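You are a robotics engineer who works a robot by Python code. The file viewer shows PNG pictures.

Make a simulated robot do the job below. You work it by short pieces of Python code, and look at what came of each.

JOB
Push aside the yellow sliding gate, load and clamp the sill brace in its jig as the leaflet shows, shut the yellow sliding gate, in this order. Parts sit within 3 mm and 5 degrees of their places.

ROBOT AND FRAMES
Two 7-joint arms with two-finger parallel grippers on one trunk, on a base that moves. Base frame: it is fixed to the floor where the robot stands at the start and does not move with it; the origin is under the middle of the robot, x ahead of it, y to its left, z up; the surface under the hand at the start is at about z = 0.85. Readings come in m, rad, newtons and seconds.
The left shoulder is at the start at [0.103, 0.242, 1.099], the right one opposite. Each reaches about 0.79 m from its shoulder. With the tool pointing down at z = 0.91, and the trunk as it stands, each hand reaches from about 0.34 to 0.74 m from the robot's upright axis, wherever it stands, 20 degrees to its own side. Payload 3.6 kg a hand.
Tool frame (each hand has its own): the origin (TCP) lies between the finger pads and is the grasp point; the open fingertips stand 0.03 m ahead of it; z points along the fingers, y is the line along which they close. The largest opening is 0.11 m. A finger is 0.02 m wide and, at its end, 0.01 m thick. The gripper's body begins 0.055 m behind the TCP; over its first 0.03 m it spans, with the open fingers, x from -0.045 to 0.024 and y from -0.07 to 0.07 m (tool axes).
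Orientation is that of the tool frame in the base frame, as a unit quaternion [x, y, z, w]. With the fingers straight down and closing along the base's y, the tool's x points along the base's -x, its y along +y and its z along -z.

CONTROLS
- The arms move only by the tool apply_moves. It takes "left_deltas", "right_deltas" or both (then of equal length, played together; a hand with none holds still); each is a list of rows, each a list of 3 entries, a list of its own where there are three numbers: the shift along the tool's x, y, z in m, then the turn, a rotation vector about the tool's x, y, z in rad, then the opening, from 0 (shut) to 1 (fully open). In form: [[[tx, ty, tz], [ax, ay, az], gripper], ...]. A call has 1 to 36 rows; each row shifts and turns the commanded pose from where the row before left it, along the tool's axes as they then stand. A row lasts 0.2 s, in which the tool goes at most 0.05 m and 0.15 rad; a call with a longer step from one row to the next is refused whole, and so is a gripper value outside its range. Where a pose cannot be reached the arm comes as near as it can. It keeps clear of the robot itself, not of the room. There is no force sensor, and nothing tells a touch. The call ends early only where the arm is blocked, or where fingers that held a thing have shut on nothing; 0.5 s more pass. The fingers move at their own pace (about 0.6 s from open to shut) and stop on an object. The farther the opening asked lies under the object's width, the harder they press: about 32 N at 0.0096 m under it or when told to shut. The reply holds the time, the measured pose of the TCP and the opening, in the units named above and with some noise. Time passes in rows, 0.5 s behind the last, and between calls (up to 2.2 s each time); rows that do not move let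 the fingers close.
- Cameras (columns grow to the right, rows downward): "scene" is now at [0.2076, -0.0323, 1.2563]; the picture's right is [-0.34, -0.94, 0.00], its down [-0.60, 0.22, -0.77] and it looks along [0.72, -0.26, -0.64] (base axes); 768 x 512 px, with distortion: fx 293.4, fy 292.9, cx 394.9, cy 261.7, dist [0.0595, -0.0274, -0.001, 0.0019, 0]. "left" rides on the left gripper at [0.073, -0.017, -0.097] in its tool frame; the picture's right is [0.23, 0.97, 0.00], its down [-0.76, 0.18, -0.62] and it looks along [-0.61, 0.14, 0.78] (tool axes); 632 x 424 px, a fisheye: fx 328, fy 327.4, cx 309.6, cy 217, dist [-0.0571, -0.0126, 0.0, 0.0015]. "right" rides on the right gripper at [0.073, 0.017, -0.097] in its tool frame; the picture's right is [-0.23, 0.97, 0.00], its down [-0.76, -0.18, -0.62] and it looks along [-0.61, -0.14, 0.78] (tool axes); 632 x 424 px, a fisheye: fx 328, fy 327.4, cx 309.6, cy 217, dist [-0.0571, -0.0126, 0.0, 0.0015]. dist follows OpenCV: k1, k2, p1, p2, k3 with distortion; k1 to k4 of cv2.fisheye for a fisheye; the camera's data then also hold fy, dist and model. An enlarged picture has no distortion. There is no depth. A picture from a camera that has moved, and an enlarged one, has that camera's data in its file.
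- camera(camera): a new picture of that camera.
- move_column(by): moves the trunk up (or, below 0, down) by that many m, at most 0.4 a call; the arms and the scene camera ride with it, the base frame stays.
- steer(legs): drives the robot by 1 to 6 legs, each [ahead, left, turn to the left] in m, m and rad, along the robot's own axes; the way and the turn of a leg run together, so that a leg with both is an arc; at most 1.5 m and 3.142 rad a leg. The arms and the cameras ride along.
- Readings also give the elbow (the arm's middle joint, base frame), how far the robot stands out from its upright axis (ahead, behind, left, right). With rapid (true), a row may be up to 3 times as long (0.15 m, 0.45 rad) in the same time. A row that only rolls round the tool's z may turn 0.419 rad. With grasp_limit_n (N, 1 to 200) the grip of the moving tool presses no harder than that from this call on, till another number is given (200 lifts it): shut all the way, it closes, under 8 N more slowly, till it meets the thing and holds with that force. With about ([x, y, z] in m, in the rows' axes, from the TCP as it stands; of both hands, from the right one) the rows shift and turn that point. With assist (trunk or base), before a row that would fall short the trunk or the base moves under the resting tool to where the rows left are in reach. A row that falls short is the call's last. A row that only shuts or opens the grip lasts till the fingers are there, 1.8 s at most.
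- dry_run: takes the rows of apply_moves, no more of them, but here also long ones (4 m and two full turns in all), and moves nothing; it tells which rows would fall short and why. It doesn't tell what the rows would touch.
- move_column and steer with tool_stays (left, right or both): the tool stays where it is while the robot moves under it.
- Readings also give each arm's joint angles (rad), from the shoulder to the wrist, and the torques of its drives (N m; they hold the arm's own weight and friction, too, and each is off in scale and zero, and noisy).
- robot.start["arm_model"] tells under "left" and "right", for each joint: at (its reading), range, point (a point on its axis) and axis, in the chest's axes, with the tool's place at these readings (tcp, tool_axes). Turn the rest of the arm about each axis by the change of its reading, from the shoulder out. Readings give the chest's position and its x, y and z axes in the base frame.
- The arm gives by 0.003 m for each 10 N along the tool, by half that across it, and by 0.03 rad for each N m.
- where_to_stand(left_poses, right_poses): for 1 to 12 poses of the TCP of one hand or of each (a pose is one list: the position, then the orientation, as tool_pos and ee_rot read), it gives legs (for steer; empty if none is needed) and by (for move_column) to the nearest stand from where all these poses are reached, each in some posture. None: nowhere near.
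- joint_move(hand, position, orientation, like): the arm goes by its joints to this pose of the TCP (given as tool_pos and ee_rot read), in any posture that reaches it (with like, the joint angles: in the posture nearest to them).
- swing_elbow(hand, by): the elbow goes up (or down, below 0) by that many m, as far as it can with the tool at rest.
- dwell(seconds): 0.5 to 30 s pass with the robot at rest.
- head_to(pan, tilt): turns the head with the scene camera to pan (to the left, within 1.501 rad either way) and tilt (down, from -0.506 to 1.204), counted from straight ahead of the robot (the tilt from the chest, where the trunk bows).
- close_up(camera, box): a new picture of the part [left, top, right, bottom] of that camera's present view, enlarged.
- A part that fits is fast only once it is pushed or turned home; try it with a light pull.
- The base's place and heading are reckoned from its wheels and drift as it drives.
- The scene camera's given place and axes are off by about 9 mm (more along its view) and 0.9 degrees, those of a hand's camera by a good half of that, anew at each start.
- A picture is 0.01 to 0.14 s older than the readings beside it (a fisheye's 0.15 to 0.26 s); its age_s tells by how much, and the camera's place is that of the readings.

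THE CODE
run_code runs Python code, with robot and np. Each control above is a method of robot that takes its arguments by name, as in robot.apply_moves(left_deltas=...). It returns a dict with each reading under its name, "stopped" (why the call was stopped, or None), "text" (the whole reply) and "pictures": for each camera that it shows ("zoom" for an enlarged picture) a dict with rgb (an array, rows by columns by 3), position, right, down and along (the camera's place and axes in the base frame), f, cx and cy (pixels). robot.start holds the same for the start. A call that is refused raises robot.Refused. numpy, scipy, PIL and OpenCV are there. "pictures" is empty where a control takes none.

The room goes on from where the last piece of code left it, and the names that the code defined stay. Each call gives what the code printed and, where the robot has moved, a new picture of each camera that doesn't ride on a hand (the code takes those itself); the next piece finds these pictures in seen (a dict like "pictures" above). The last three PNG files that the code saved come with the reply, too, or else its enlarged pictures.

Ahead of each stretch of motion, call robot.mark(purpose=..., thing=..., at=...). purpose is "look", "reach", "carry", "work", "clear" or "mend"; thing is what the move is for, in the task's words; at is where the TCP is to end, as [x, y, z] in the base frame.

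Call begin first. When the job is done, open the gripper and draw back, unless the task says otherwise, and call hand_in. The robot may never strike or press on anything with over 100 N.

Request:
begin()

```text
The code runs in /workdir/runs/start0.
clock: 0.0
left_tool_pos: [0.3161, 0.1459, 1.3009]
left_ee_rot: [0.0, 1.0, -0.001, -0.001]
left_finger_gap: 0.1099
left_joint angles: [2.894, 0.56, -1.593, 1.62, -1.684, 2.683, -2.979]
left_joint torques: [7.93, -1.29, 3.97, -4.07, 0.13, 0.06, -0.04]
left_elbow: [0.2307, 0.3832, 1.3482]
right_tool_pos: [0.3926, -0.1232, 1.2008]
right_ee_rot: [0.0, 1.0, 0.0, -0.001]
right_finger_gap: 0.11
right_joint angles: [2.569, 0.56, -1.534, 1.761, -1.7, 2.346, -2.691]
right_joint torques: [15.74, -1.17, 5.19, -3.71, 0.01, -0.01, -0.04]
right_elbow: [0.3045, -0.3813, 1.2931]
trunk travel left (down, up): [-0.217, 0.547]
robot x, y, heading: [-0.0031, -0.0028, -0.009]
stands out: [0.447, 0.271, 0.447, 0.444]
chest position: [0.0834, -0.0002, 1.1027]
chest axes: [[0.9725, 0.0, -0.2328], [0.0, 1.0, 0.0], [0.2328, 0.0, 0.9725]]
head pan, tilt: [-0.347, 0.696]
at 0 s; pictures: scene
```

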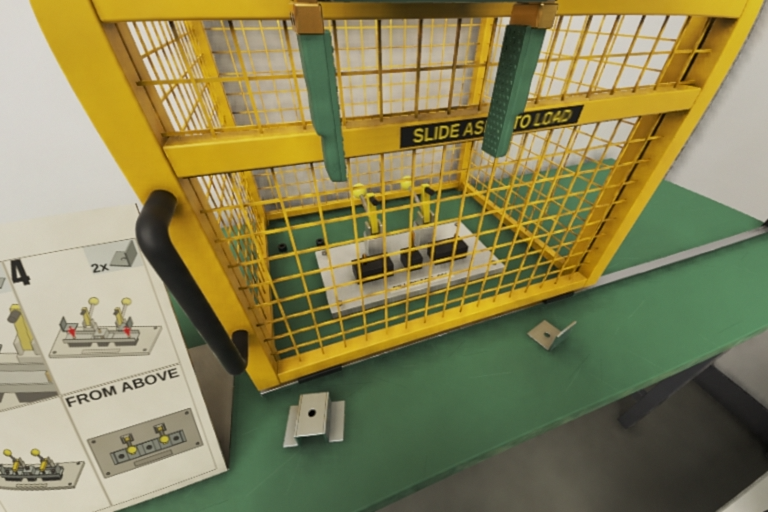

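```python
import numpy as np, cv2
from PIL import Image
print(robot.start.keys())
print(robot.start['text'])
print(robot.start['arm_model'])
p=robot.start['pictures']['scene']
print({k:v for k,v in p.items() if k!='rgb'})
for c in ['left','right']:
    r=robot.camera(camera=c)
    pp=r['pictures'][c]
    print({k:v for k,v in pp.items() if k!='rgb'})
    Image.fromarray(pp['rgb']).save(f'{c}0.png')
```

```text
dict_keys(['stopped', 'text', 'clock', 'left_tool_pos', 'left_ee_rot', 'left_finger_gap', 'left_joint angles', 'left_joint torques', 'left_elbow', 'right_tool_pos', 'right_ee_rot', 'right_finger_gap', 'right_joint angles', 'right_joint torques', 'right_elbow', 'trunk travel left (down, up)', 'robot x, y, heading', 'stands out', 'chest position', 'chest axes', 'head pan, tilt', 'pictures', 'arm_model'])
clock: 0.0
left_tool_pos: [0.3161, 0.1459, 1.3009]
left_ee_rot: [0.0, 1.0, -0.001, -0.001]
left_finger_gap: 0.1099
left_joint angles: [2.894, 0.56, -1.593, 1.62, -1.684, 2.683, -2.979]
left_joint torques: [7.93, -1.29, 3.97, -4.07, 0.13, 0.06, -0.04]
left_elbow: [0.2307, 0.3832, 1.3482]
right_tool_pos: [0.3926, -0.1232, 1.2008]
right_ee_rot: [0.0, 1.0, 0.0, -0.001]
right_finger_gap: 0.11
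right_joint angles: [2.569, 0.56, -1.534, 1.761, -1.7, 2.346, -2.691]
right_joint torques: [15.74, -1.17, 5.19, -3.71, 0.01, -0.01, -0.04]
right_elbow: [0.3045, -0.3813, 1.2931]
trunk travel left (down, up): [-0.217, 0.547]
robot x, y, heading: [-0.0031, -0.0028, -0.009]
stands out: [0.447, 0.271, 0.447, 0.444]
chest position: [0.0834, -0.0002, 1.1027]
chest axes: [[0.9725, 0.0, -0.2328], [0.0, 1.0, 0.0], [0.2328, 0.0, 0.9725]]
head pan, tilt: [-0.347, 0.696]
{'left': {'at': [2.89445, 0.56043, -1.59349, 1.61932, -1.68389, 2.68327, -2.97893], 'range': [[-1.15192, 2.96706], [-0.40143, 2.56563], [-2.56563, 2.56563], [0.03491, 2.51327], [-2.86234, 2.86234], [-2.86234, 2.86234], [-3.00197, 3.00197]], 'point': [[0.0194, 0.1737, 0.0002], [0.0194, 0.2417, 0.0002], [0.0387, 0.2915, 0.077], [0.0883, 0.3828, 0.2713], [0.1076, 0.3168, 0.3392], [0.1353, 0.1461, 0.4311], [0.1481, 0.146, 0.3776]], 'axis': [[0.0, -1.0, 0.0], [-0.9697, 0.0, 0.2442], [-0.2068, -0.5315, -0.8214], [0.9665, 0.0192, -0.2558], [-0.1415, 0.8716, -0.4693], [0.0188, 0.8555, 0.5175], [-0.2325, 0.0015, 0.9726]], 'slides': [False, False, False, False, False, False, False], 'tcp': [0.1795, 0.1458, 0.2463], 'tool_axes': [[-0.9726, -0.002, -0.2325], [-0.0016, 1.0, -0.0019], [0.2325, -0.0015, -0.9726]]}, 'right': {'at': [2.56965, 0.55938, -1.53502, 1.76104, -1.6996, 2.34642, -2.6913], 'range': [[-1.15192, 2.96706], [-0.40143, 2.56563], [-2.56563, 2.56563], [0.03491, 2.51327], [-2.86234, 2.86234], [-2.86234, 2.86234], [-3.00197, 3.00197]], 'point': [[0.0194, -0.1737, 0.0002], [0.0194, -0.2417, 0.0002], [0.0623, -0.2914, 0.0669], [0.1698, -0.3826, 0.2362], [0.1996, -0.3072, 0.2889], [0.232, -0.1247, 0.352], [0.2448, -0.1247, 0.2985]], 'axis': [[0.0, -1.0, 0.0], [0.8412, 0.0, -0.5408], [0.4583, -0.5307, 0.7129], [-0.8509,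 -0.0303, 0.5244], [0.1654, 0.9321, 0.3223], [-0.2507, 0.7796, -0.5739], [0.2322, 0.0002, -0.9727]], 'slides': [False, False, False, False, False, False, False], 'tcp': [0.2761, -0.1246, 0.1672], 'tool_axes': [[-0.9727, -0.0004, -0.2322], [-0.0004, 1.0, 0.0001], [0.2322, 0.0002, -0.9727]]}}
{'position': array([ 0.2076, -0.0323,  1.2563]), 'right': array([-3.408e-01, -9.401e-01,  2.000e-04]), 'down': array([-0.6032,  0.2185, -0.767 ]), 'along': array([ 0.7211, -0.2615, -0.6416]), 'f': 293.4, 'cx': 394.9, 'cy': 261.7, 'fy': 292.9, 'dist': array([ 0.0595, -0.0274, -0.001 ,  0.0019,  0.    ]), 'model': 'radial', 'age_s': 0.023}
{'position': array([0.2444, 0.1281, 1.3983]), 'right': array([-2.285e-01,  9.736e-01, -5.000e-04]), 'down': array([0.7615, 0.179 , 0.623 ]), 'along': array([ 0.6065,  0.1419, -0.7823]), 'f': 328.0, 'cx': 309.6, 'cy': 217.0, 'fy': 327.4, 'dist': array([-0.0571, -0.0126,  0.    ,  0.0015]), 'model': 'fisheye', 'age_s': 0.192}
{'position': array([ 0.3215, -0.1081,  1.2975]), 'right': array([0.2277, 0.9737, 0.    ]), 'down': array([ 0.7624, -0.1783,  0.6221]), 'along': array([ 0.6058, -0.1416, -0.7829]), 'f': 328.0, 'cx': 309.6, 'cy': 217.0, 'fy': 327.4, 'dist': array([-0.0571, -0.0126,  0.    ,  0.0015]), 'model': 'fisheye', 'age_s': 0.221}
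at 0 s; pictures: left0.png, right0.png
```

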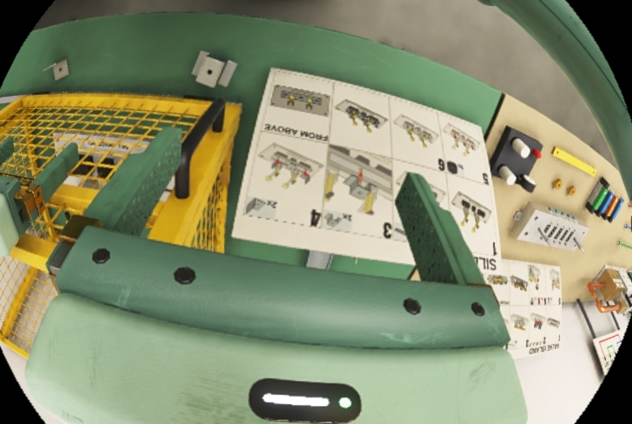

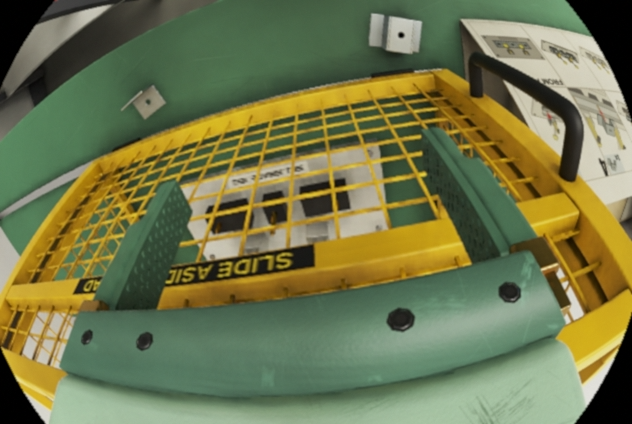

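```python
def zoom(cam, box, name=None, rot=0):
    r=robot.close_up(camera=cam, box=list(map(int,box)))
    z=r['pictures']['zoom']
    if name:
        im=Image.fromarray(z['rgb'])
        if rot: im=im.rotate(rot,expand=True)
        im.save(name)
    return z
z=zoom('left',[225,55,515,275],'a.png',180)
print({k:v for k,v in z.items() if k!='rgb'}, z['rgb'].shape)
z=zoom('scene',[290,160,530,320],'b.png')
z=zoom('scene',[0,230,260,512],'c.png')
```

```text
{'position': array([0.2444, 0.1281, 1.3983]), 'right': array([-2.285e-01,  9.736e-01, -5.000e-04]), 'down': array([0.7615, 0.179 , 0.623 ]), 'along': array([ 0.6065,  0.1419, -0.7823]), 'f': 542.6, 'cx': 160.3, 'cy': 443.7, 'age_s': 0.192} (632, 632, 3)
at 0 s; pictures: a.png, b.png, c.png
```

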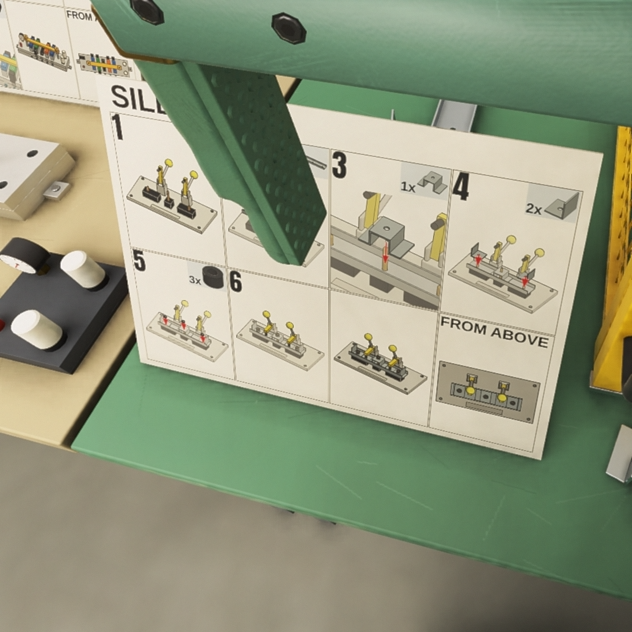

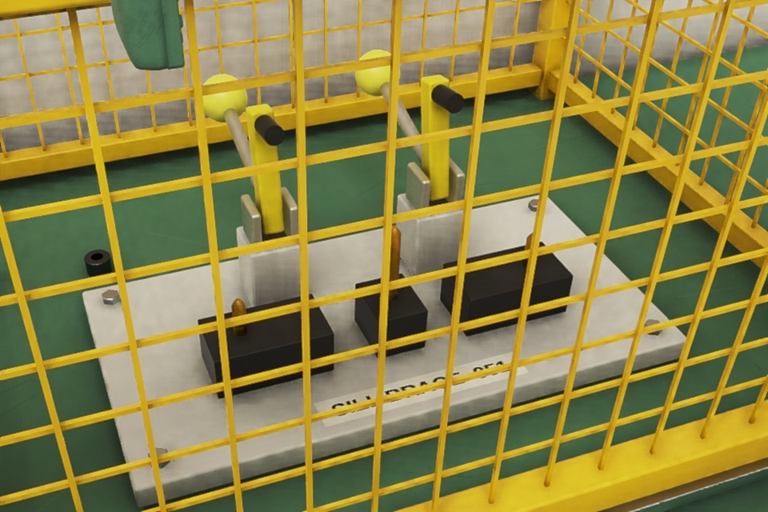

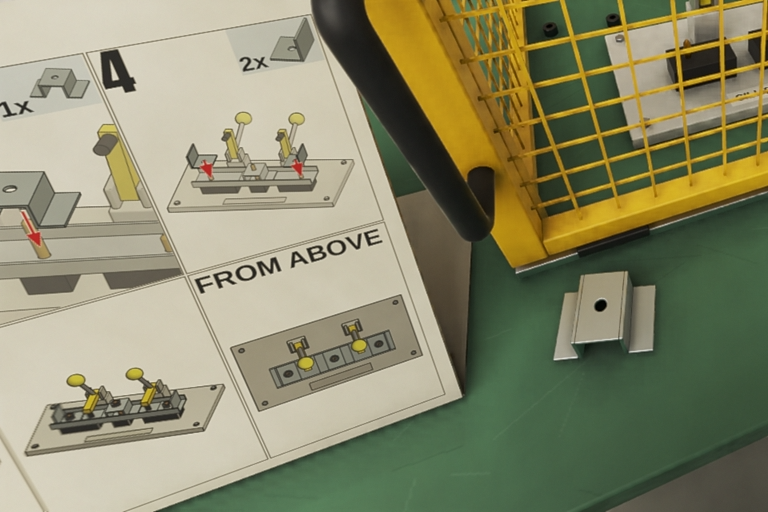

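```python
S0=robot.start['pictures']['scene']
robot.mark(purpose="look", thing="leaflet", at=[0.3161,0.1459,1.3009])
r=robot.head_to(pan=0.6, tilt=0.7)
print(r['text'])
```

```text
clock: 1.6
left_tool_pos: [0.3157, 0.1462, 1.3005]
left_ee_rot: [0.0, 1.0, -0.001, -0.001]
left_finger_gap: 0.1099
left_joint angles: [2.894, 0.562, -1.592, 1.621, -1.682, 2.683, -2.976]
left_joint torques: [8.04, -1.47, 3.94, -4.04, 0.13, 0.07, -0.04]
left_elbow: [0.2314, 0.3818, 1.3468]
right_tool_pos: [0.3925, -0.1233, 1.2013]
right_ee_rot: [0.0, 1.0, 0.0, -0.001]
right_finger_gap: 0.11
right_joint angles: [2.571, 0.559, -1.536, 1.759, -1.7, 2.347, -2.693]
right_joint torques: [15.14, -1.02, 4.9, -3.49, -0.01, -0.01, -0.03]
right_elbow: [0.3056, -0.3803, 1.2926]
trunk travel left (down, up): [-0.217, 0.547]
robot x, y, heading: [-0.0031, -0.0028, -0.009]
stands out: [0.447, 0.271, 0.448, 0.444]
chest position: [0.0834, -0.0002, 1.1027]
chest axes: [[0.9725, 0.0, -0.2328], [0.0, 1.0, 0.0], [0.2328, 0.0, 0.9725]]
head pan, tilt: [0.6, 0.7]
at 2 s; pictures: scene
```

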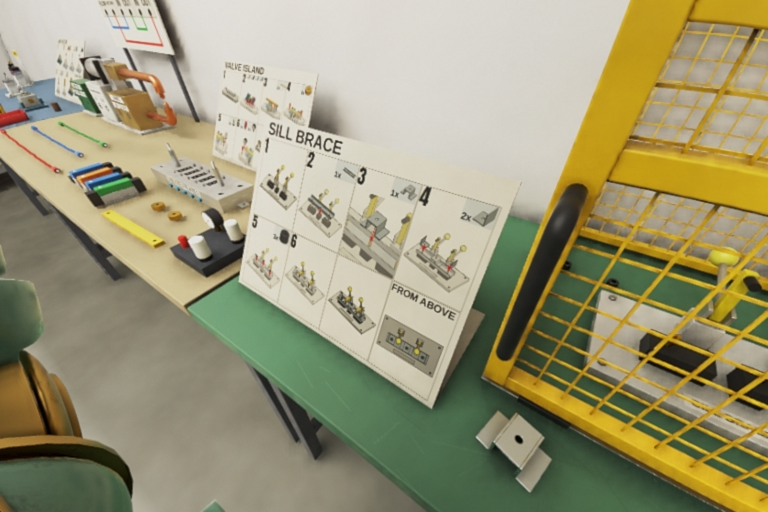

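```python
S1=seen['scene']
z=zoom('scene',[245,130,375,250],'a.png')
z=zoom('scene',[335,160,505,300],'b.png')
z=zoom('scene',[235,210,345,320],'c.png')
```

```text
at 2 s; pictures: a.png, b.png, c.png
```

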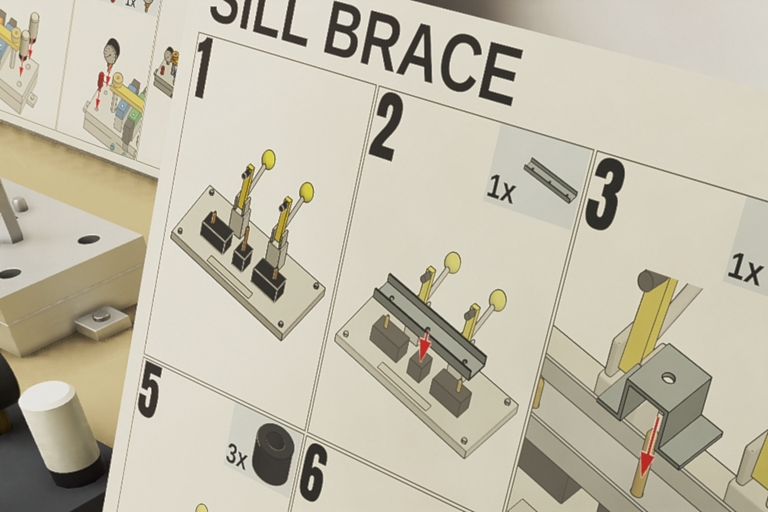

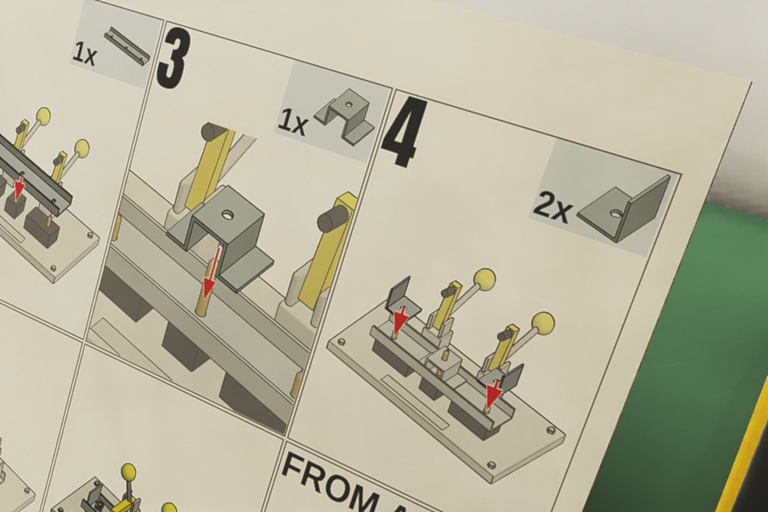

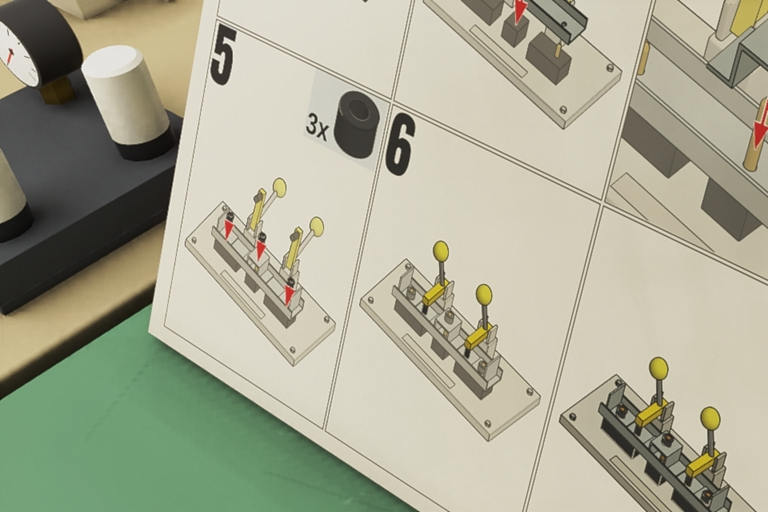

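```python
z=zoom('scene',[310,270,400,345],'a.png')
z=zoom('scene',[365,305,455,385],'b.png')
z=zoom('scene',[395,220,485,300],'c.png')
```

```text
at 2 s; pictures: a.png, b.png, c.png
```

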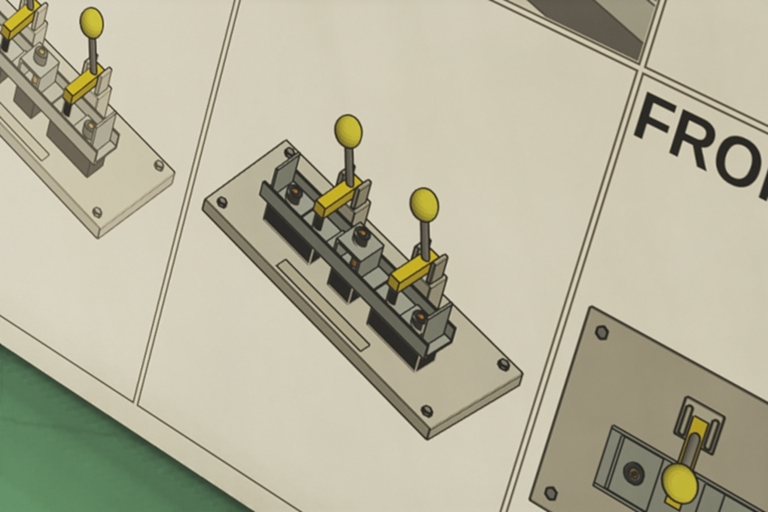

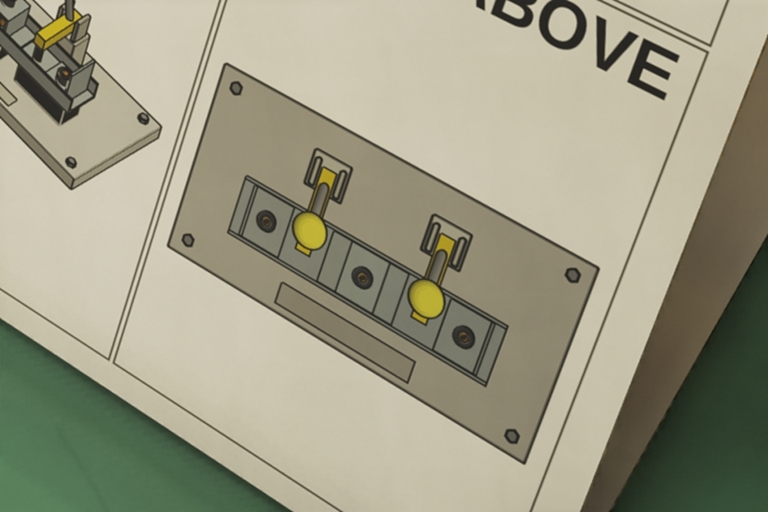

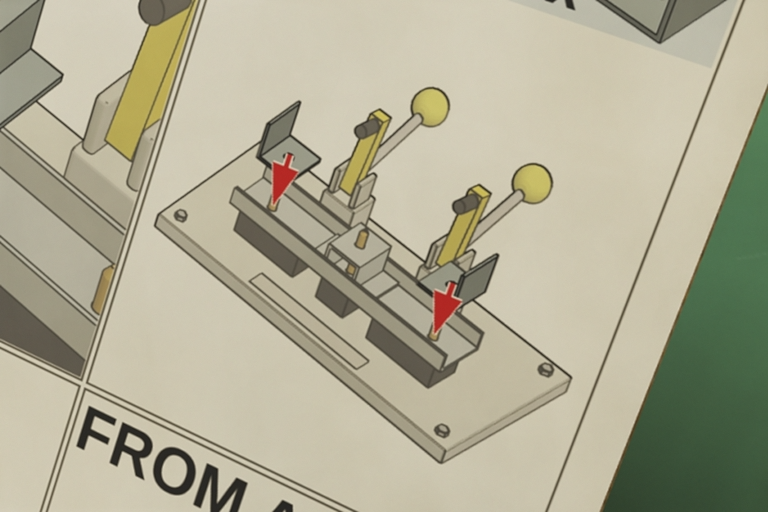

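```python
from scipy.spatial.transform import Rotation as Rot
def camR(p):
    M=np.array([p['right'],p['down'],p['along']],float).T
    u,s,vt=np.linalg.svd(M); return u@vt
def Kmat(p): return np.array([[p['f'],0,p['cx']],[0,p.get('fy',p['f']),p['cy']],[0,0,1.]])
def ray(p,uv):
    uv=np.array(uv,float).reshape(1,1,2)
    m=p.get('model',None)
    if m=='fisheye': n=cv2.fisheye.undistortPoints(uv,Kmat(p),np.array(p['dist'],float))[0,0]
    elif m is not None and 'dist' in p: n=cv2.undistortPointsIter(uv,Kmat(p),np.array(p['dist'],float),None,None,(3,50,1e-9))[0,0]
    else: n=np.array([(uv[0,0,0]-p['cx'])/p['f'],(uv[0,0,1]-p['cy'])/p.get('fy',p['f'])])
    d=camR(p)@np.array([n[0],n[1],1.]); return np.array(p['position'],float), d/np.linalg.norm(d)
def onz(p,uv,z):
    o,d=ray(p,uv); return o+d*(z-o[2])/d[2]
def proj(p,X):
    X=np.atleast_2d(np.array(X,float)); c=(X-p['position'])@camR(p)
    m=p.get('model',None)
    if m=='fisheye': return cv2.fisheye.projectPoints(c.reshape(-1,1,3),np.zeros(3),np.zeros(3),Kmat(p),np.array(p['dist'],float))[0].reshape(-1,2)
    d=np.array(p['dist'],float) if 'dist' in p else np.zeros(5)
    return cv2.projectPoints(c.reshape(-1,1,3),np.zeros(3),np.zeros(3),Kmat(p),d)[0].reshape(-1,2)
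def tri(obs):
    A=np.zeros((3,3));b=np.zeros(3);rs=[ray(p,uv) for p,uv in obs]
    for o,d in rs:
        M=np.eye(3)-np.outer(d,d);A+=M;b+=M@o
    X=np.linalg.solve(A,b)
    return X,[float(np.linalg.norm(np.cross(X-o,d))) for o,d in rs]
np.set_printoptions(precision=4,suppress=True)
L0=robot.camera(camera='left')['pictures']['left']; R0=robot.camera(camera='right')['pictures']['right']
za=zoom('left',[280,225,400,300],'a.png',180)
zb=zoom('scene',[540,220,700,340],'b.png')
zc=zoom('left',[0,60,250,330],'c.png',180)
```

```text
at 2 s; pictures: a.png, b.png, c.png
```

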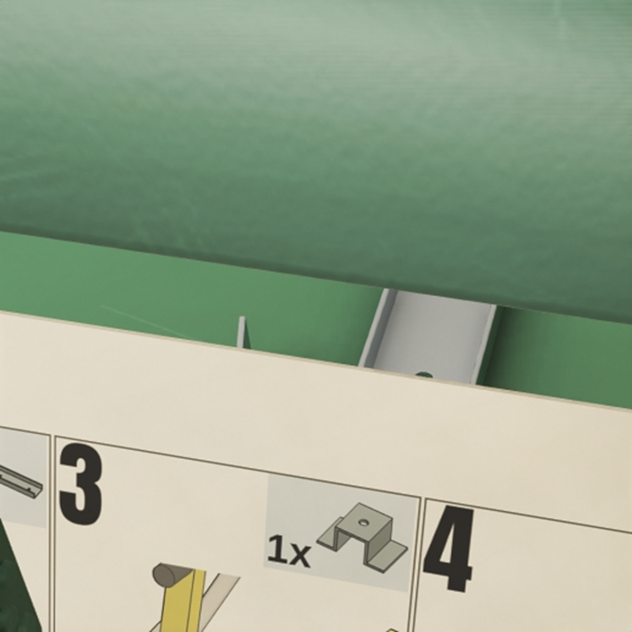

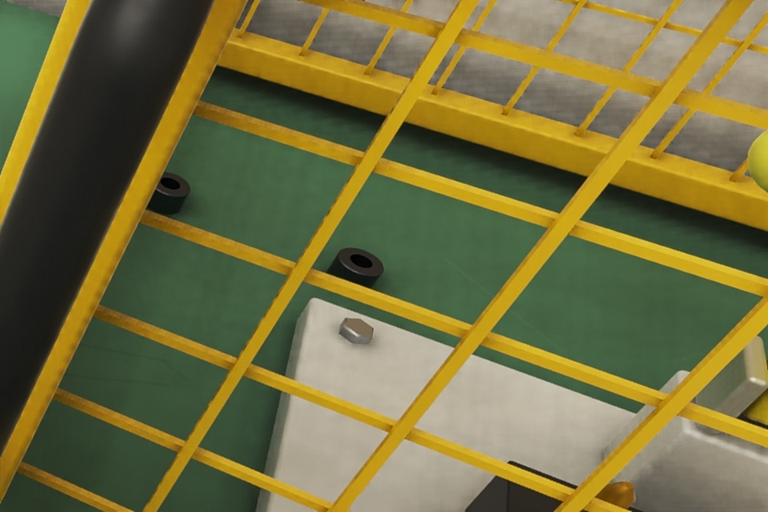

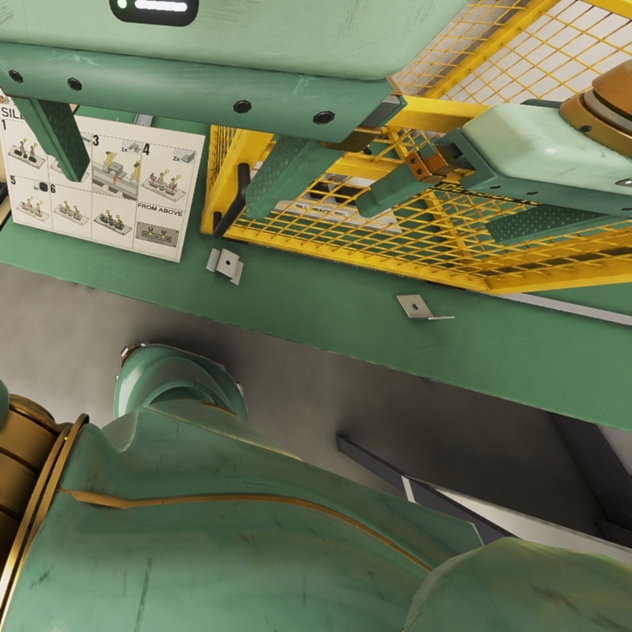

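```python
print('hat hole',tri([(S0,(311.5,413)),(S1,(519,439)),(L0,(209,71)),(R0,(401,34))]))
print('angle hole',tri([(S0,(546,335)),(L0,(60,70)),(R0,(148,101))]))
print('gate bl',tri([(S0,(260,391)),(S1,(483,376)),(R0,(447,69))]))
print('gate br',tri([(S0,(594,286)),(R0,(92,162))]))
print('handle low',tri([(S0,(236,366)),(S1,(505,351)),(R0,(476,58)),(L0,(219,102))]))
print('handle top',tri([(S0,(150,230)),(S1,(560,205)),(R0,(570,108)),(L0,(187,150))]))
for n,p,uv in [('leaf br',S1,(432,407)),('leaf bl',S1,(239,284)),('bench corner',S1,(188,308)),('bench edge',S1,(430,510)),('bench edge',S0,(380,510)),('bench edge',S0,(765,328)),('rail end',S0,(765,231)),('cage back R',S0,(462,193)),('cage back L',S0,(266,222)),('bush',S0,(282,250)),('bush',S0,(320,245))]:
    print(n,onz(p,uv,0.85))
print('leaf tr',tri([(S1,(521,183)),(L0,(233,237)),(S0,(133,238))]))
print('leaf tl',tri([(S1,(261,114)),(L0,(503,278))]))
for uv in [(315,250),(331,315),(505,265),(460,221)]: print('plate',onz(S0,uv,0.862))
```

```text
hat hole (array([0.3821, 0.0027, 0.8915]), [0.006991523864484905, 0.010238495283263526, 0.007056234125559715, 0.0084933706445091])
angle hole (array([ 0.3892, -0.3548,  0.877 ]), [0.008832912862255769, 0.0030952347607238417, 0.009861394601357076])
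gate bl (array([0.4473, 0.0699, 0.8621]), [0.007148316691063608, 0.004138454455478595, 0.00774977071703753])
gate br (array([ 0.4408, -0.5036,  0.8865]), [0.01170741406435061, 0.011707414064350646])
handle low (array([0.3935, 0.0499, 1.0046]), [0.00594441615759549, 0.008766755009511195, 0.0077160980382134075, 0.006174591787107006])
handle top (array([0.3901, 0.0523, 1.1552]), [0.0042383434664613915, 0.012444671122342295, 0.01127503539340417, 0.0055003587991902])
leaf br [0.3723 0.114  0.85  ]
leaf bl [0.3669 0.5388 0.85  ]
bench corner [0.2804 0.5577 0.85  ]
bench edge [0.2784 0.0653 0.85  ]
bench edge [ 0.2839 -0.0428  0.85  ]
bench edge [ 0.2936 -0.7142  0.85  ]
rail end [ 0.471  -1.0609  0.85  ]
cage back R [ 0.8957 -0.4935  0.85  ]
cage back L [0.9241 0.0571 0.85  ]
bush [0.7893 0.0271 0.85  ]
bush [ 0.7797 -0.0558  0.85  ]
leaf tr (array([0.4966, 0.1053, 1.1176]), [0.006976832991478012, 0.012221529850264057, 0.017400114180556835])
leaf tl (array([0.481 , 0.4751, 1.1414]), [0.007927168265784015, 0.007927168265783982])
plate [ 0.748  -0.0419  0.862 ]
plate [ 0.5539 -0.0412  0.862 ]
plate [ 0.564  -0.4013  0.862 ]
plate [ 0.7445 -0.3998  0.862 ]
at 2 s; pictures: none, as the robot has not moved
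```

```python
robot.mark(purpose="look", thing="yellow sliding gate", at=[0.3161,0.1459,1.3009])
r=robot.head_to(pan=0.0, tilt=0.1)
S2=robot.camera(camera='scene')['pictures']['scene']
print({k:v for k,v in S2.items() if k!='rgb'})
```

```text
{'position': array([ 0.2232, -0.0001,  1.3177]), 'right': array([-0.0012, -1.    ,  0.    ]), 'down': array([-0.1   ,  0.0001, -0.995 ]), 'along': array([ 0.995 , -0.0012, -0.1   ]), 'f': 293.4, 'cx': 394.9, 'cy': 261.7, 'fy': 292.9, 'dist': array([ 0.0595, -0.0274, -0.001 ,  0.0019,  0.    ]), 'model': 'radial', 'age_s': 0.016}
at 3 s; pictures: scene
```

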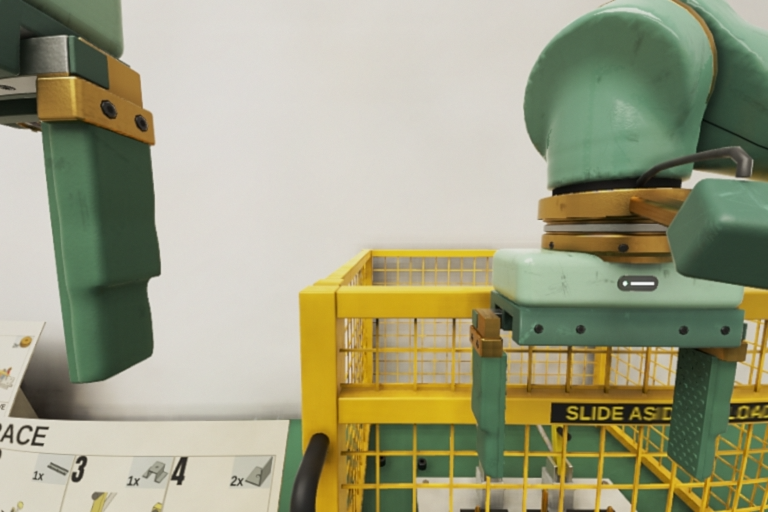

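```python
za=zoom('scene',[285,235,435,335],'a.png')
zb=zoom('scene',[350,400,650,512],'b.png')
print(tri([(S2,(382,461)),(S0,(282,247)),(S1,(567,264))]))
print(tri([(S2,(422,461)),(S0,(320,241)),(S1,(612,280))]))
for uv in [(300,293),(365,250)]:
    o,d=ray(S2,uv)
    for x in (0.43,0.9): print(o+d*(x-o[0])/d[0])
```

```text
(array([0.7806, 0.0254, 0.8599]), [0.000960410348547243, 0.003428841808743398, 0.0024722076763388427])
(array([ 0.8031, -0.0576,  0.8414]), [0.0011257880909209333, 0.002947199432396388, 0.0019777423503733373])
[0.43   0.0673 1.2745]
[0.9    0.2204 1.1762]
[0.43   0.0207 1.3052]
[0.9    0.0681 1.2769]
at 3 s; pictures: a.png, b.png
```

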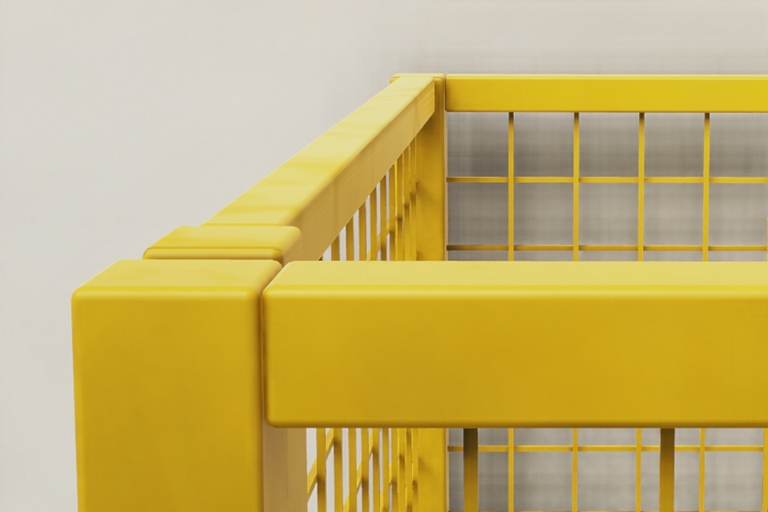

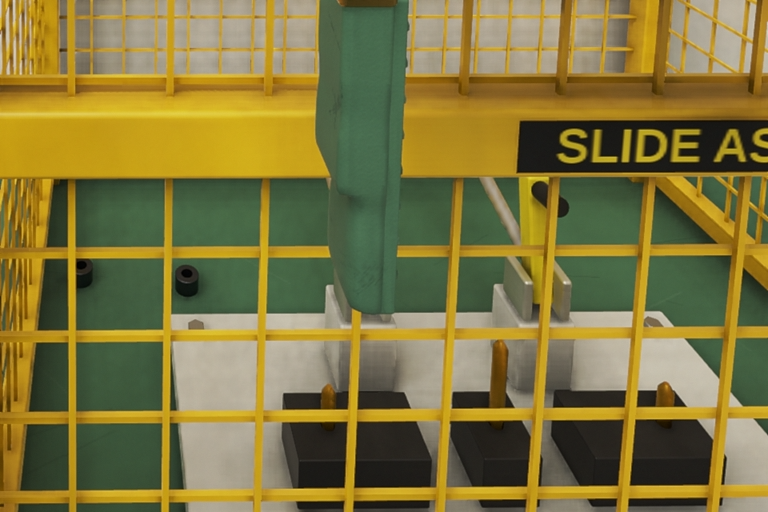

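```python
AM=robot.start['arm_model']
def fk_chest(h,q):
    m=AM[h]; R=np.eye(3); t=np.zeros(3); pts=[]; axs=[]
    for i in range(7):
        a=np.array(m['axis'][i]);a=a/np.linalg.norm(a); p=np.array(m['point'][i])
        pts.append(R@p+t); axs.append(R@a)
        Ri=Rot.from_rotvec(a*(q[i]-m['at'][i])).as_matrix(); ti=p-Ri@p
        t=R@ti+t; R=R@Ri
    T=np.array(m['tool_axes']).T
    return R@np.array(m['tcp'])+t, R@T, np.array(pts), np.array(axs)
def chest(r): return np.array(r['chest position']), np.array(r['chest axes']).T
def fk(h,q,ch):
    p,R,pts,axs=fk_chest(h,q); c,C=ch
    return c+C@p, C@R, c+pts@C.T, axs@C.T
st=r
for h in ['left','right']:
    p,R,pts,axs=fk(h,st[h+'_joint angles'],chest(st)); print(p,st[h+'_tool_pos']); print(R); print(pts)
z=zoom('left',[280,225,400,300])
for n,uv,zz in [('hole',(424,376),0.853),('chan L',(385,290),0.87),('chan R',(497,306),0.87),('angle top',(242,318),0.89)]:
    print(n,onz(z,(631-uv[0],631-uv[1]),zz))
qd=[0,1,0,0]
for pos in [[0.75,0.25,0.87],[0.68,0.35,0.88],[0.64,-0.22,0.92],[0.79,-0.05,0.88]]:
    print(pos,'L',robot.where_to_stand(left_poses=[pos+qd])['text'])
    print(pos,'R',robot.where_to_stand(right_poses=[pos+qd])['text'])
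```

```text
[0.3147 0.1458 1.3003] [0.3158, 0.1461, 1.3005]
[[-1.     -0.0028 -0.0014]
 [-0.0028  1.     -0.0025]
 [ 0.0014 -0.0025 -1.    ]]
[[0.1023 0.1735 1.0984]
 [0.1023 0.2415 1.0984]
 [0.139  0.2914 1.1685]
 [0.2324 0.383  1.3457]
 [0.2669 0.317  1.4073]
 [0.315  0.1463 1.4904]
 [0.3149 0.1462 1.4353]]
[ 0.3911 -0.1249  1.2015] [0.3925, -0.1233, 1.2012]
[[-1.      0.0001  0.0001]
 [ 0.      1.      0.0005]
 [-0.0001  0.0005 -1.    ]]
[[ 0.1023 -0.1739  1.0984]
 [ 0.1023 -0.2419  1.0984]
 [ 0.1595 -0.2916  1.1533]
 [ 0.3033 -0.3827  1.2932]
 [ 0.3447 -0.3074  1.3376]
 [ 0.3911 -0.125   1.3915]
 [ 0.3912 -0.125   1.3365]]
hole [0.7641 0.2761 0.853 ]
chan L [0.7986 0.3035 0.87  ]
chan R [0.8    0.2497 0.87  ]
angle top [0.7453 0.3542 0.89  ]
[0.75, 0.25, 0.87] L legs: [[0.075, 0.0, 0.0], [0.0, 0.0, -0.524]]
by: 0.0
[0.75, 0.25, 0.87] R legs: [[0.075, 0.3, 0.0], [0.0, 0.0, 0.524]]
by: 0.0
[0.68, 0.35, 0.88] L legs: [[0.075, 0.0, 0.0], [0.0, 0.0, -0.262]]
by: 0.0
[0.68, 0.35, 0.88] R legs: [[0.075, 0.375, 0.0], [0.0, 0.0, 0.262]]
by: 0.0
[0.64, -0.22, 0.92] L legs: [[0.075, -0.075, 0.0], [0.0, 0.0, -0.524]]
by: 0.0
[0.64, -0.22, 0.92] R legs: [[0.075, 0.0, 0.0]]
by: 0.0
[0.79, -0.05, 0.88] L legs: [[0.075, 0.0, 0.0], [0.0, 0.0, -1.047]]
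by: 0.0
[0.79, -0.05, 0.88] R legs: [[0.15, 0.075, 0.0], [0.0, 0.0, 0.524]]
by: 0.1
at 3 s; pictures: scene, 025_zoom.png
```

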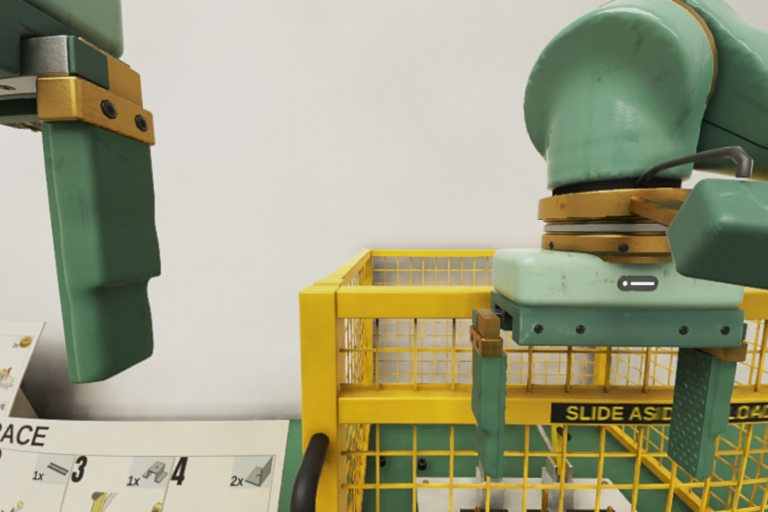

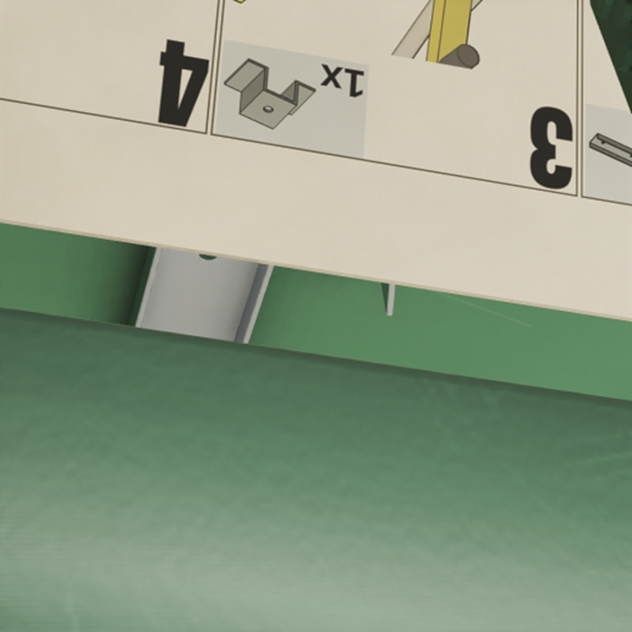

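```python
V={}; EPOCH=[0]
def keep(name,cam,p,r=None):
    p=dict(p); p['cam']=cam; p['epoch']=EPOCH[0]
    if r is not None: p['st']={k:v for k,v in r.items() if k not in('pictures','text')}
    V[name]=p; return p
for n,c,p in [('S0','scene',S0),('S1','scene',S1),('S2','scene',S2),('L0','left',L0),('R0','right',R0)]: keep(n,c,p)
def shot(name,cam,save=None):
    r=robot.camera(camera=cam); p=keep(name,cam,r['pictures'][cam],r)
    if save: Image.fromarray(p['rgb']).save(save)
    return p
def snapbox(name,cam,box,save=None):
    r=robot.close_up(camera=cam,box=[int(round(b)) for b in box]); p=keep(name,cam,r['pictures']['zoom'],r)
    if save: Image.fromarray(p['rgb']).save(save)
    return p
def snap(name,cam,X,half,save=None):
    p=robot.camera(camera=cam)['pictures'][cam]
    u,v=proj(p,X)[0]; H,W=p['rgb'].shape[:2]
    hw=p['f']*half/np.linalg.norm(np.array(X)-p['position'])
    hx=hw*(1.5 if cam=='scene' else 1)
    u=np.clip(u,hx,W-hx); v=np.clip(v,hw,H-hw)
    return snapbox(name,cam,[u-hx,v-hw,u+hx,v+hw],save)
snap('R0hat','right',[0.382,0.0,0.88],0.07,'a.png')
snap('R0ang','right',[0.389,-0.36,0.86],0.07,'b.png')
snap('R0jig','right',[0.64,-0.22,0.89],0.17,'c.png')
snap('L0hat','left',[0.382,0.0,0.88],0.08)
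snap('L0ang','left',[0.389,-0.36,0.86],0.08)
snapbox('L0leaf','left',[225,55,515,275])
snapbox('R0handle','right',[450,30,610,190]);
```

```text
at 3 s; pictures: a.png, b.png, c.png
```

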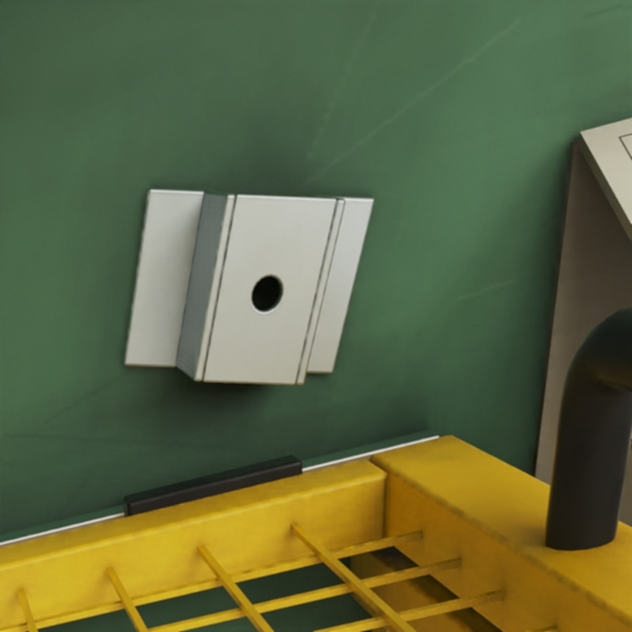

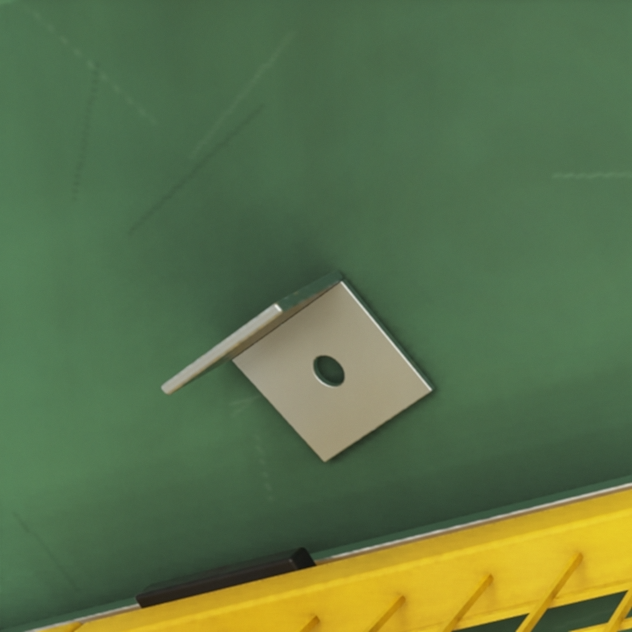

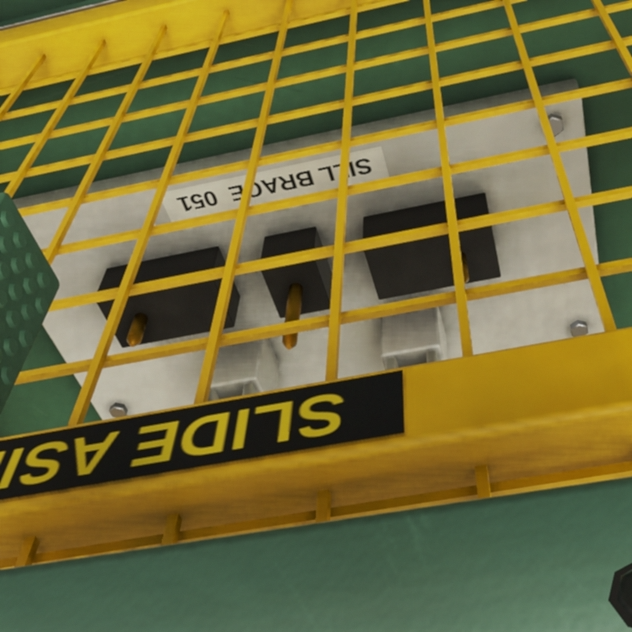

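```python
robot.mark(purpose="reach", thing="yellow sliding gate", at=[0.39,0.05,1.14])
r=robot.move_column(by=0.2, tool_stays='right')
print(r['text'])
r=robot.head_to(pan=0.0, tilt=0.8)
st=r
shot('S3','scene'); shot('L3','left','a.png'); shot('R3','right','b.png')
print({k:v for k,v in V['S3'].items() if k not in('rgb','st')})
```

```text
clock: 6.4
left_tool_pos: [0.253, 0.1464, 1.5263]
left_ee_rot: [-0.001, 0.998, -0.005, 0.055]
left_finger_gap: 0.1099
left_joint angles: [2.875, 0.543, -1.712, 1.574, -1.616, 2.597, -3.012]
left_joint torques: [6.08, -1.74, 3.53, -4.29, -0.02, 0.01, -0.03]
left_elbow: [0.1398, 0.3796, 1.5695]
right_tool_pos: [0.3926, -0.1232, 1.2005]
right_ee_rot: [0.0, 1.0, 0.0, -0.001]
right_finger_gap: 0.11
right_joint angles: [1.981, 0.616, -1.684, 1.976, -1.873, 1.871, -2.4]
right_joint torques: [18.28, -0.82, 6.44, -1.43, -0.08, -0.08, -0.05]
right_elbow: [0.2997, -0.3997, 1.3923]
trunk travel left (down, up): [-0.417, 0.347]
robot x, y, heading: [-0.0031, -0.0028, -0.009]
stands out: [0.452, 0.271, 0.447, 0.462]
chest position: [0.0235, 0.0001, 1.3032]
chest axes: [[0.998, 0.0, -0.0636], [0.0, 1.0, 0.0], [0.0636, 0.0, 0.998]]
head pan, tilt: [-0.002, 0.099]
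the left hand was carried 0.063 m aside
{'position': array([ 0.1296, -0.0001,  1.4506]), 'right': array([-0.0014, -1.    ,  0.    ]), 'down': array([-0.7176,  0.001 , -0.6965]), 'along': array([ 0.6965, -0.001 , -0.7176]), 'f': 293.4, 'cx': 394.9, 'cy': 261.7, 'fy': 292.9, 'dist': array([ 0.0595, -0.0274, -0.001 ,  0.0019,  0.    ]), 'model': 'radial', 'age_s': 0.039, 'cam': 'scene', 'epoch': 0}
at 8 s; pictures: scene, a.png, b.png
```

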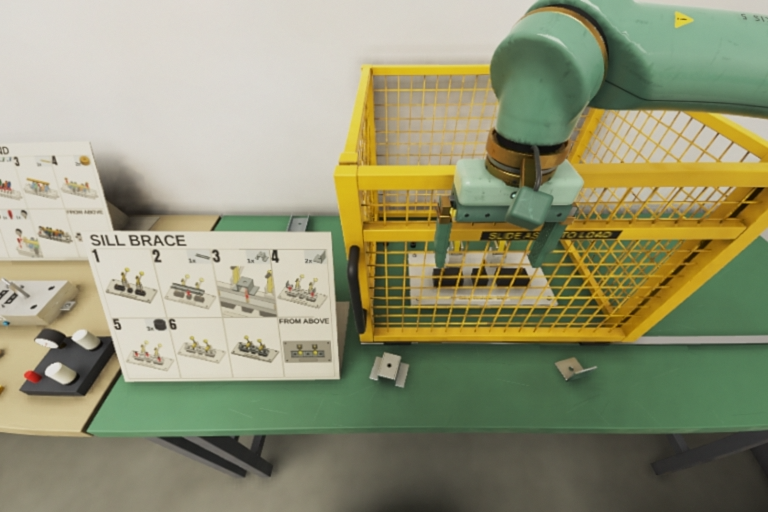

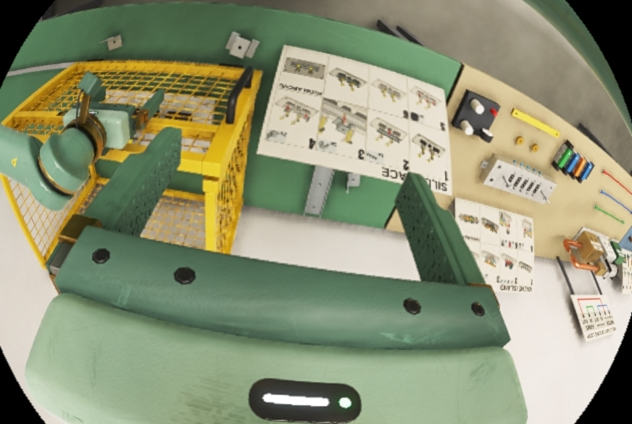

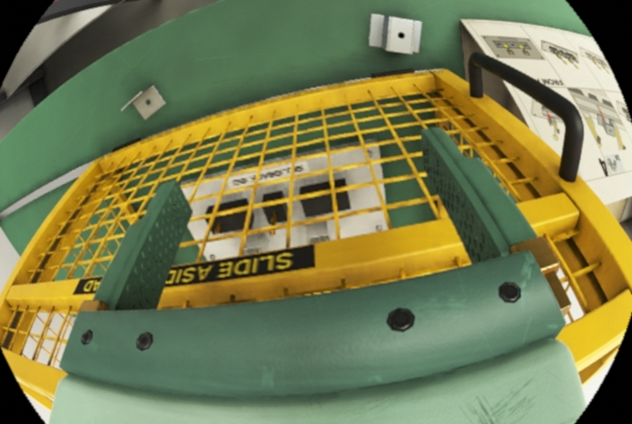

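```python
snapbox('L3back','left',[255,130,395,240],'a.png')
snap('S3hat','scene',[0.41,0.03,0.92],0.12,'b.png')
snap('S3ang','scene',[0.40,-0.40,0.86],0.10,'c.png');
```

```text
at 8 s; pictures: a.png, b.png, c.png
```

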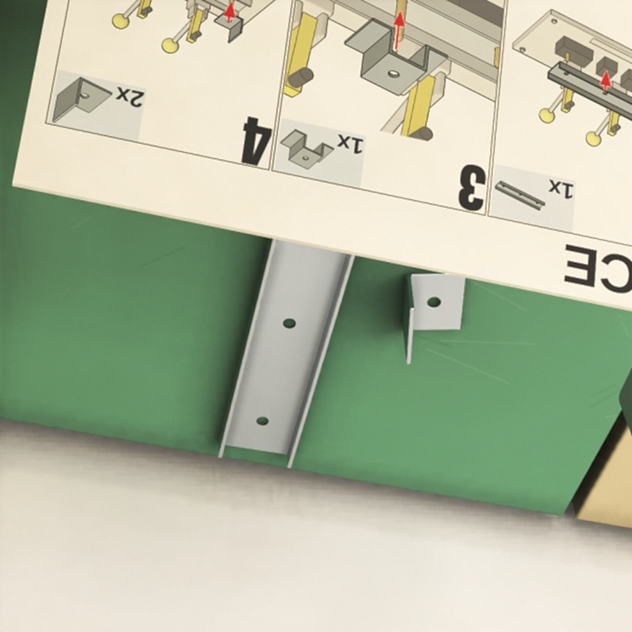

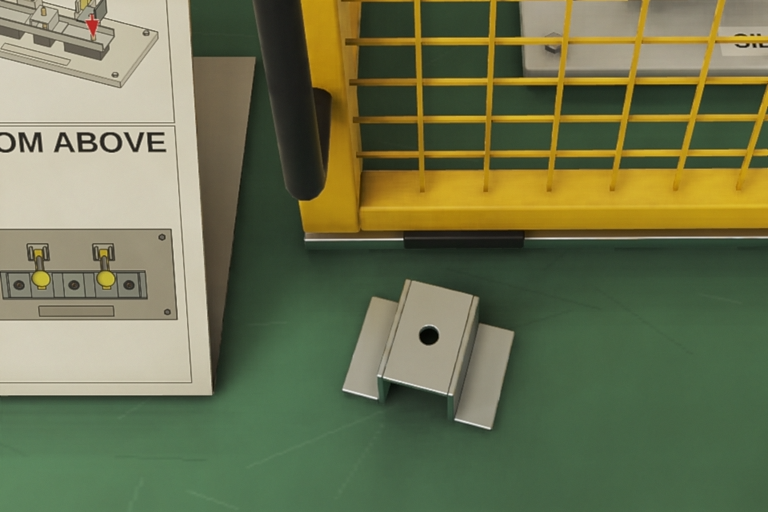

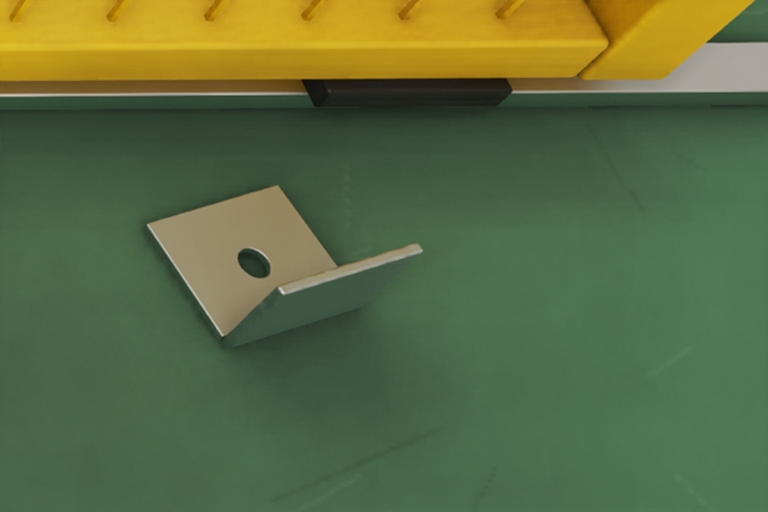

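```python
snap('L3hat','left',[0.41,0.03,0.92],0.11,'a.png')
snap('L3ang','left',[0.40,-0.40,0.86],0.10,'b.png');
Image.fromarray(V['R0handle']['rgb']).save('c.png')
```

```text
at 8 s; pictures: a.png, b.png, c.png
```

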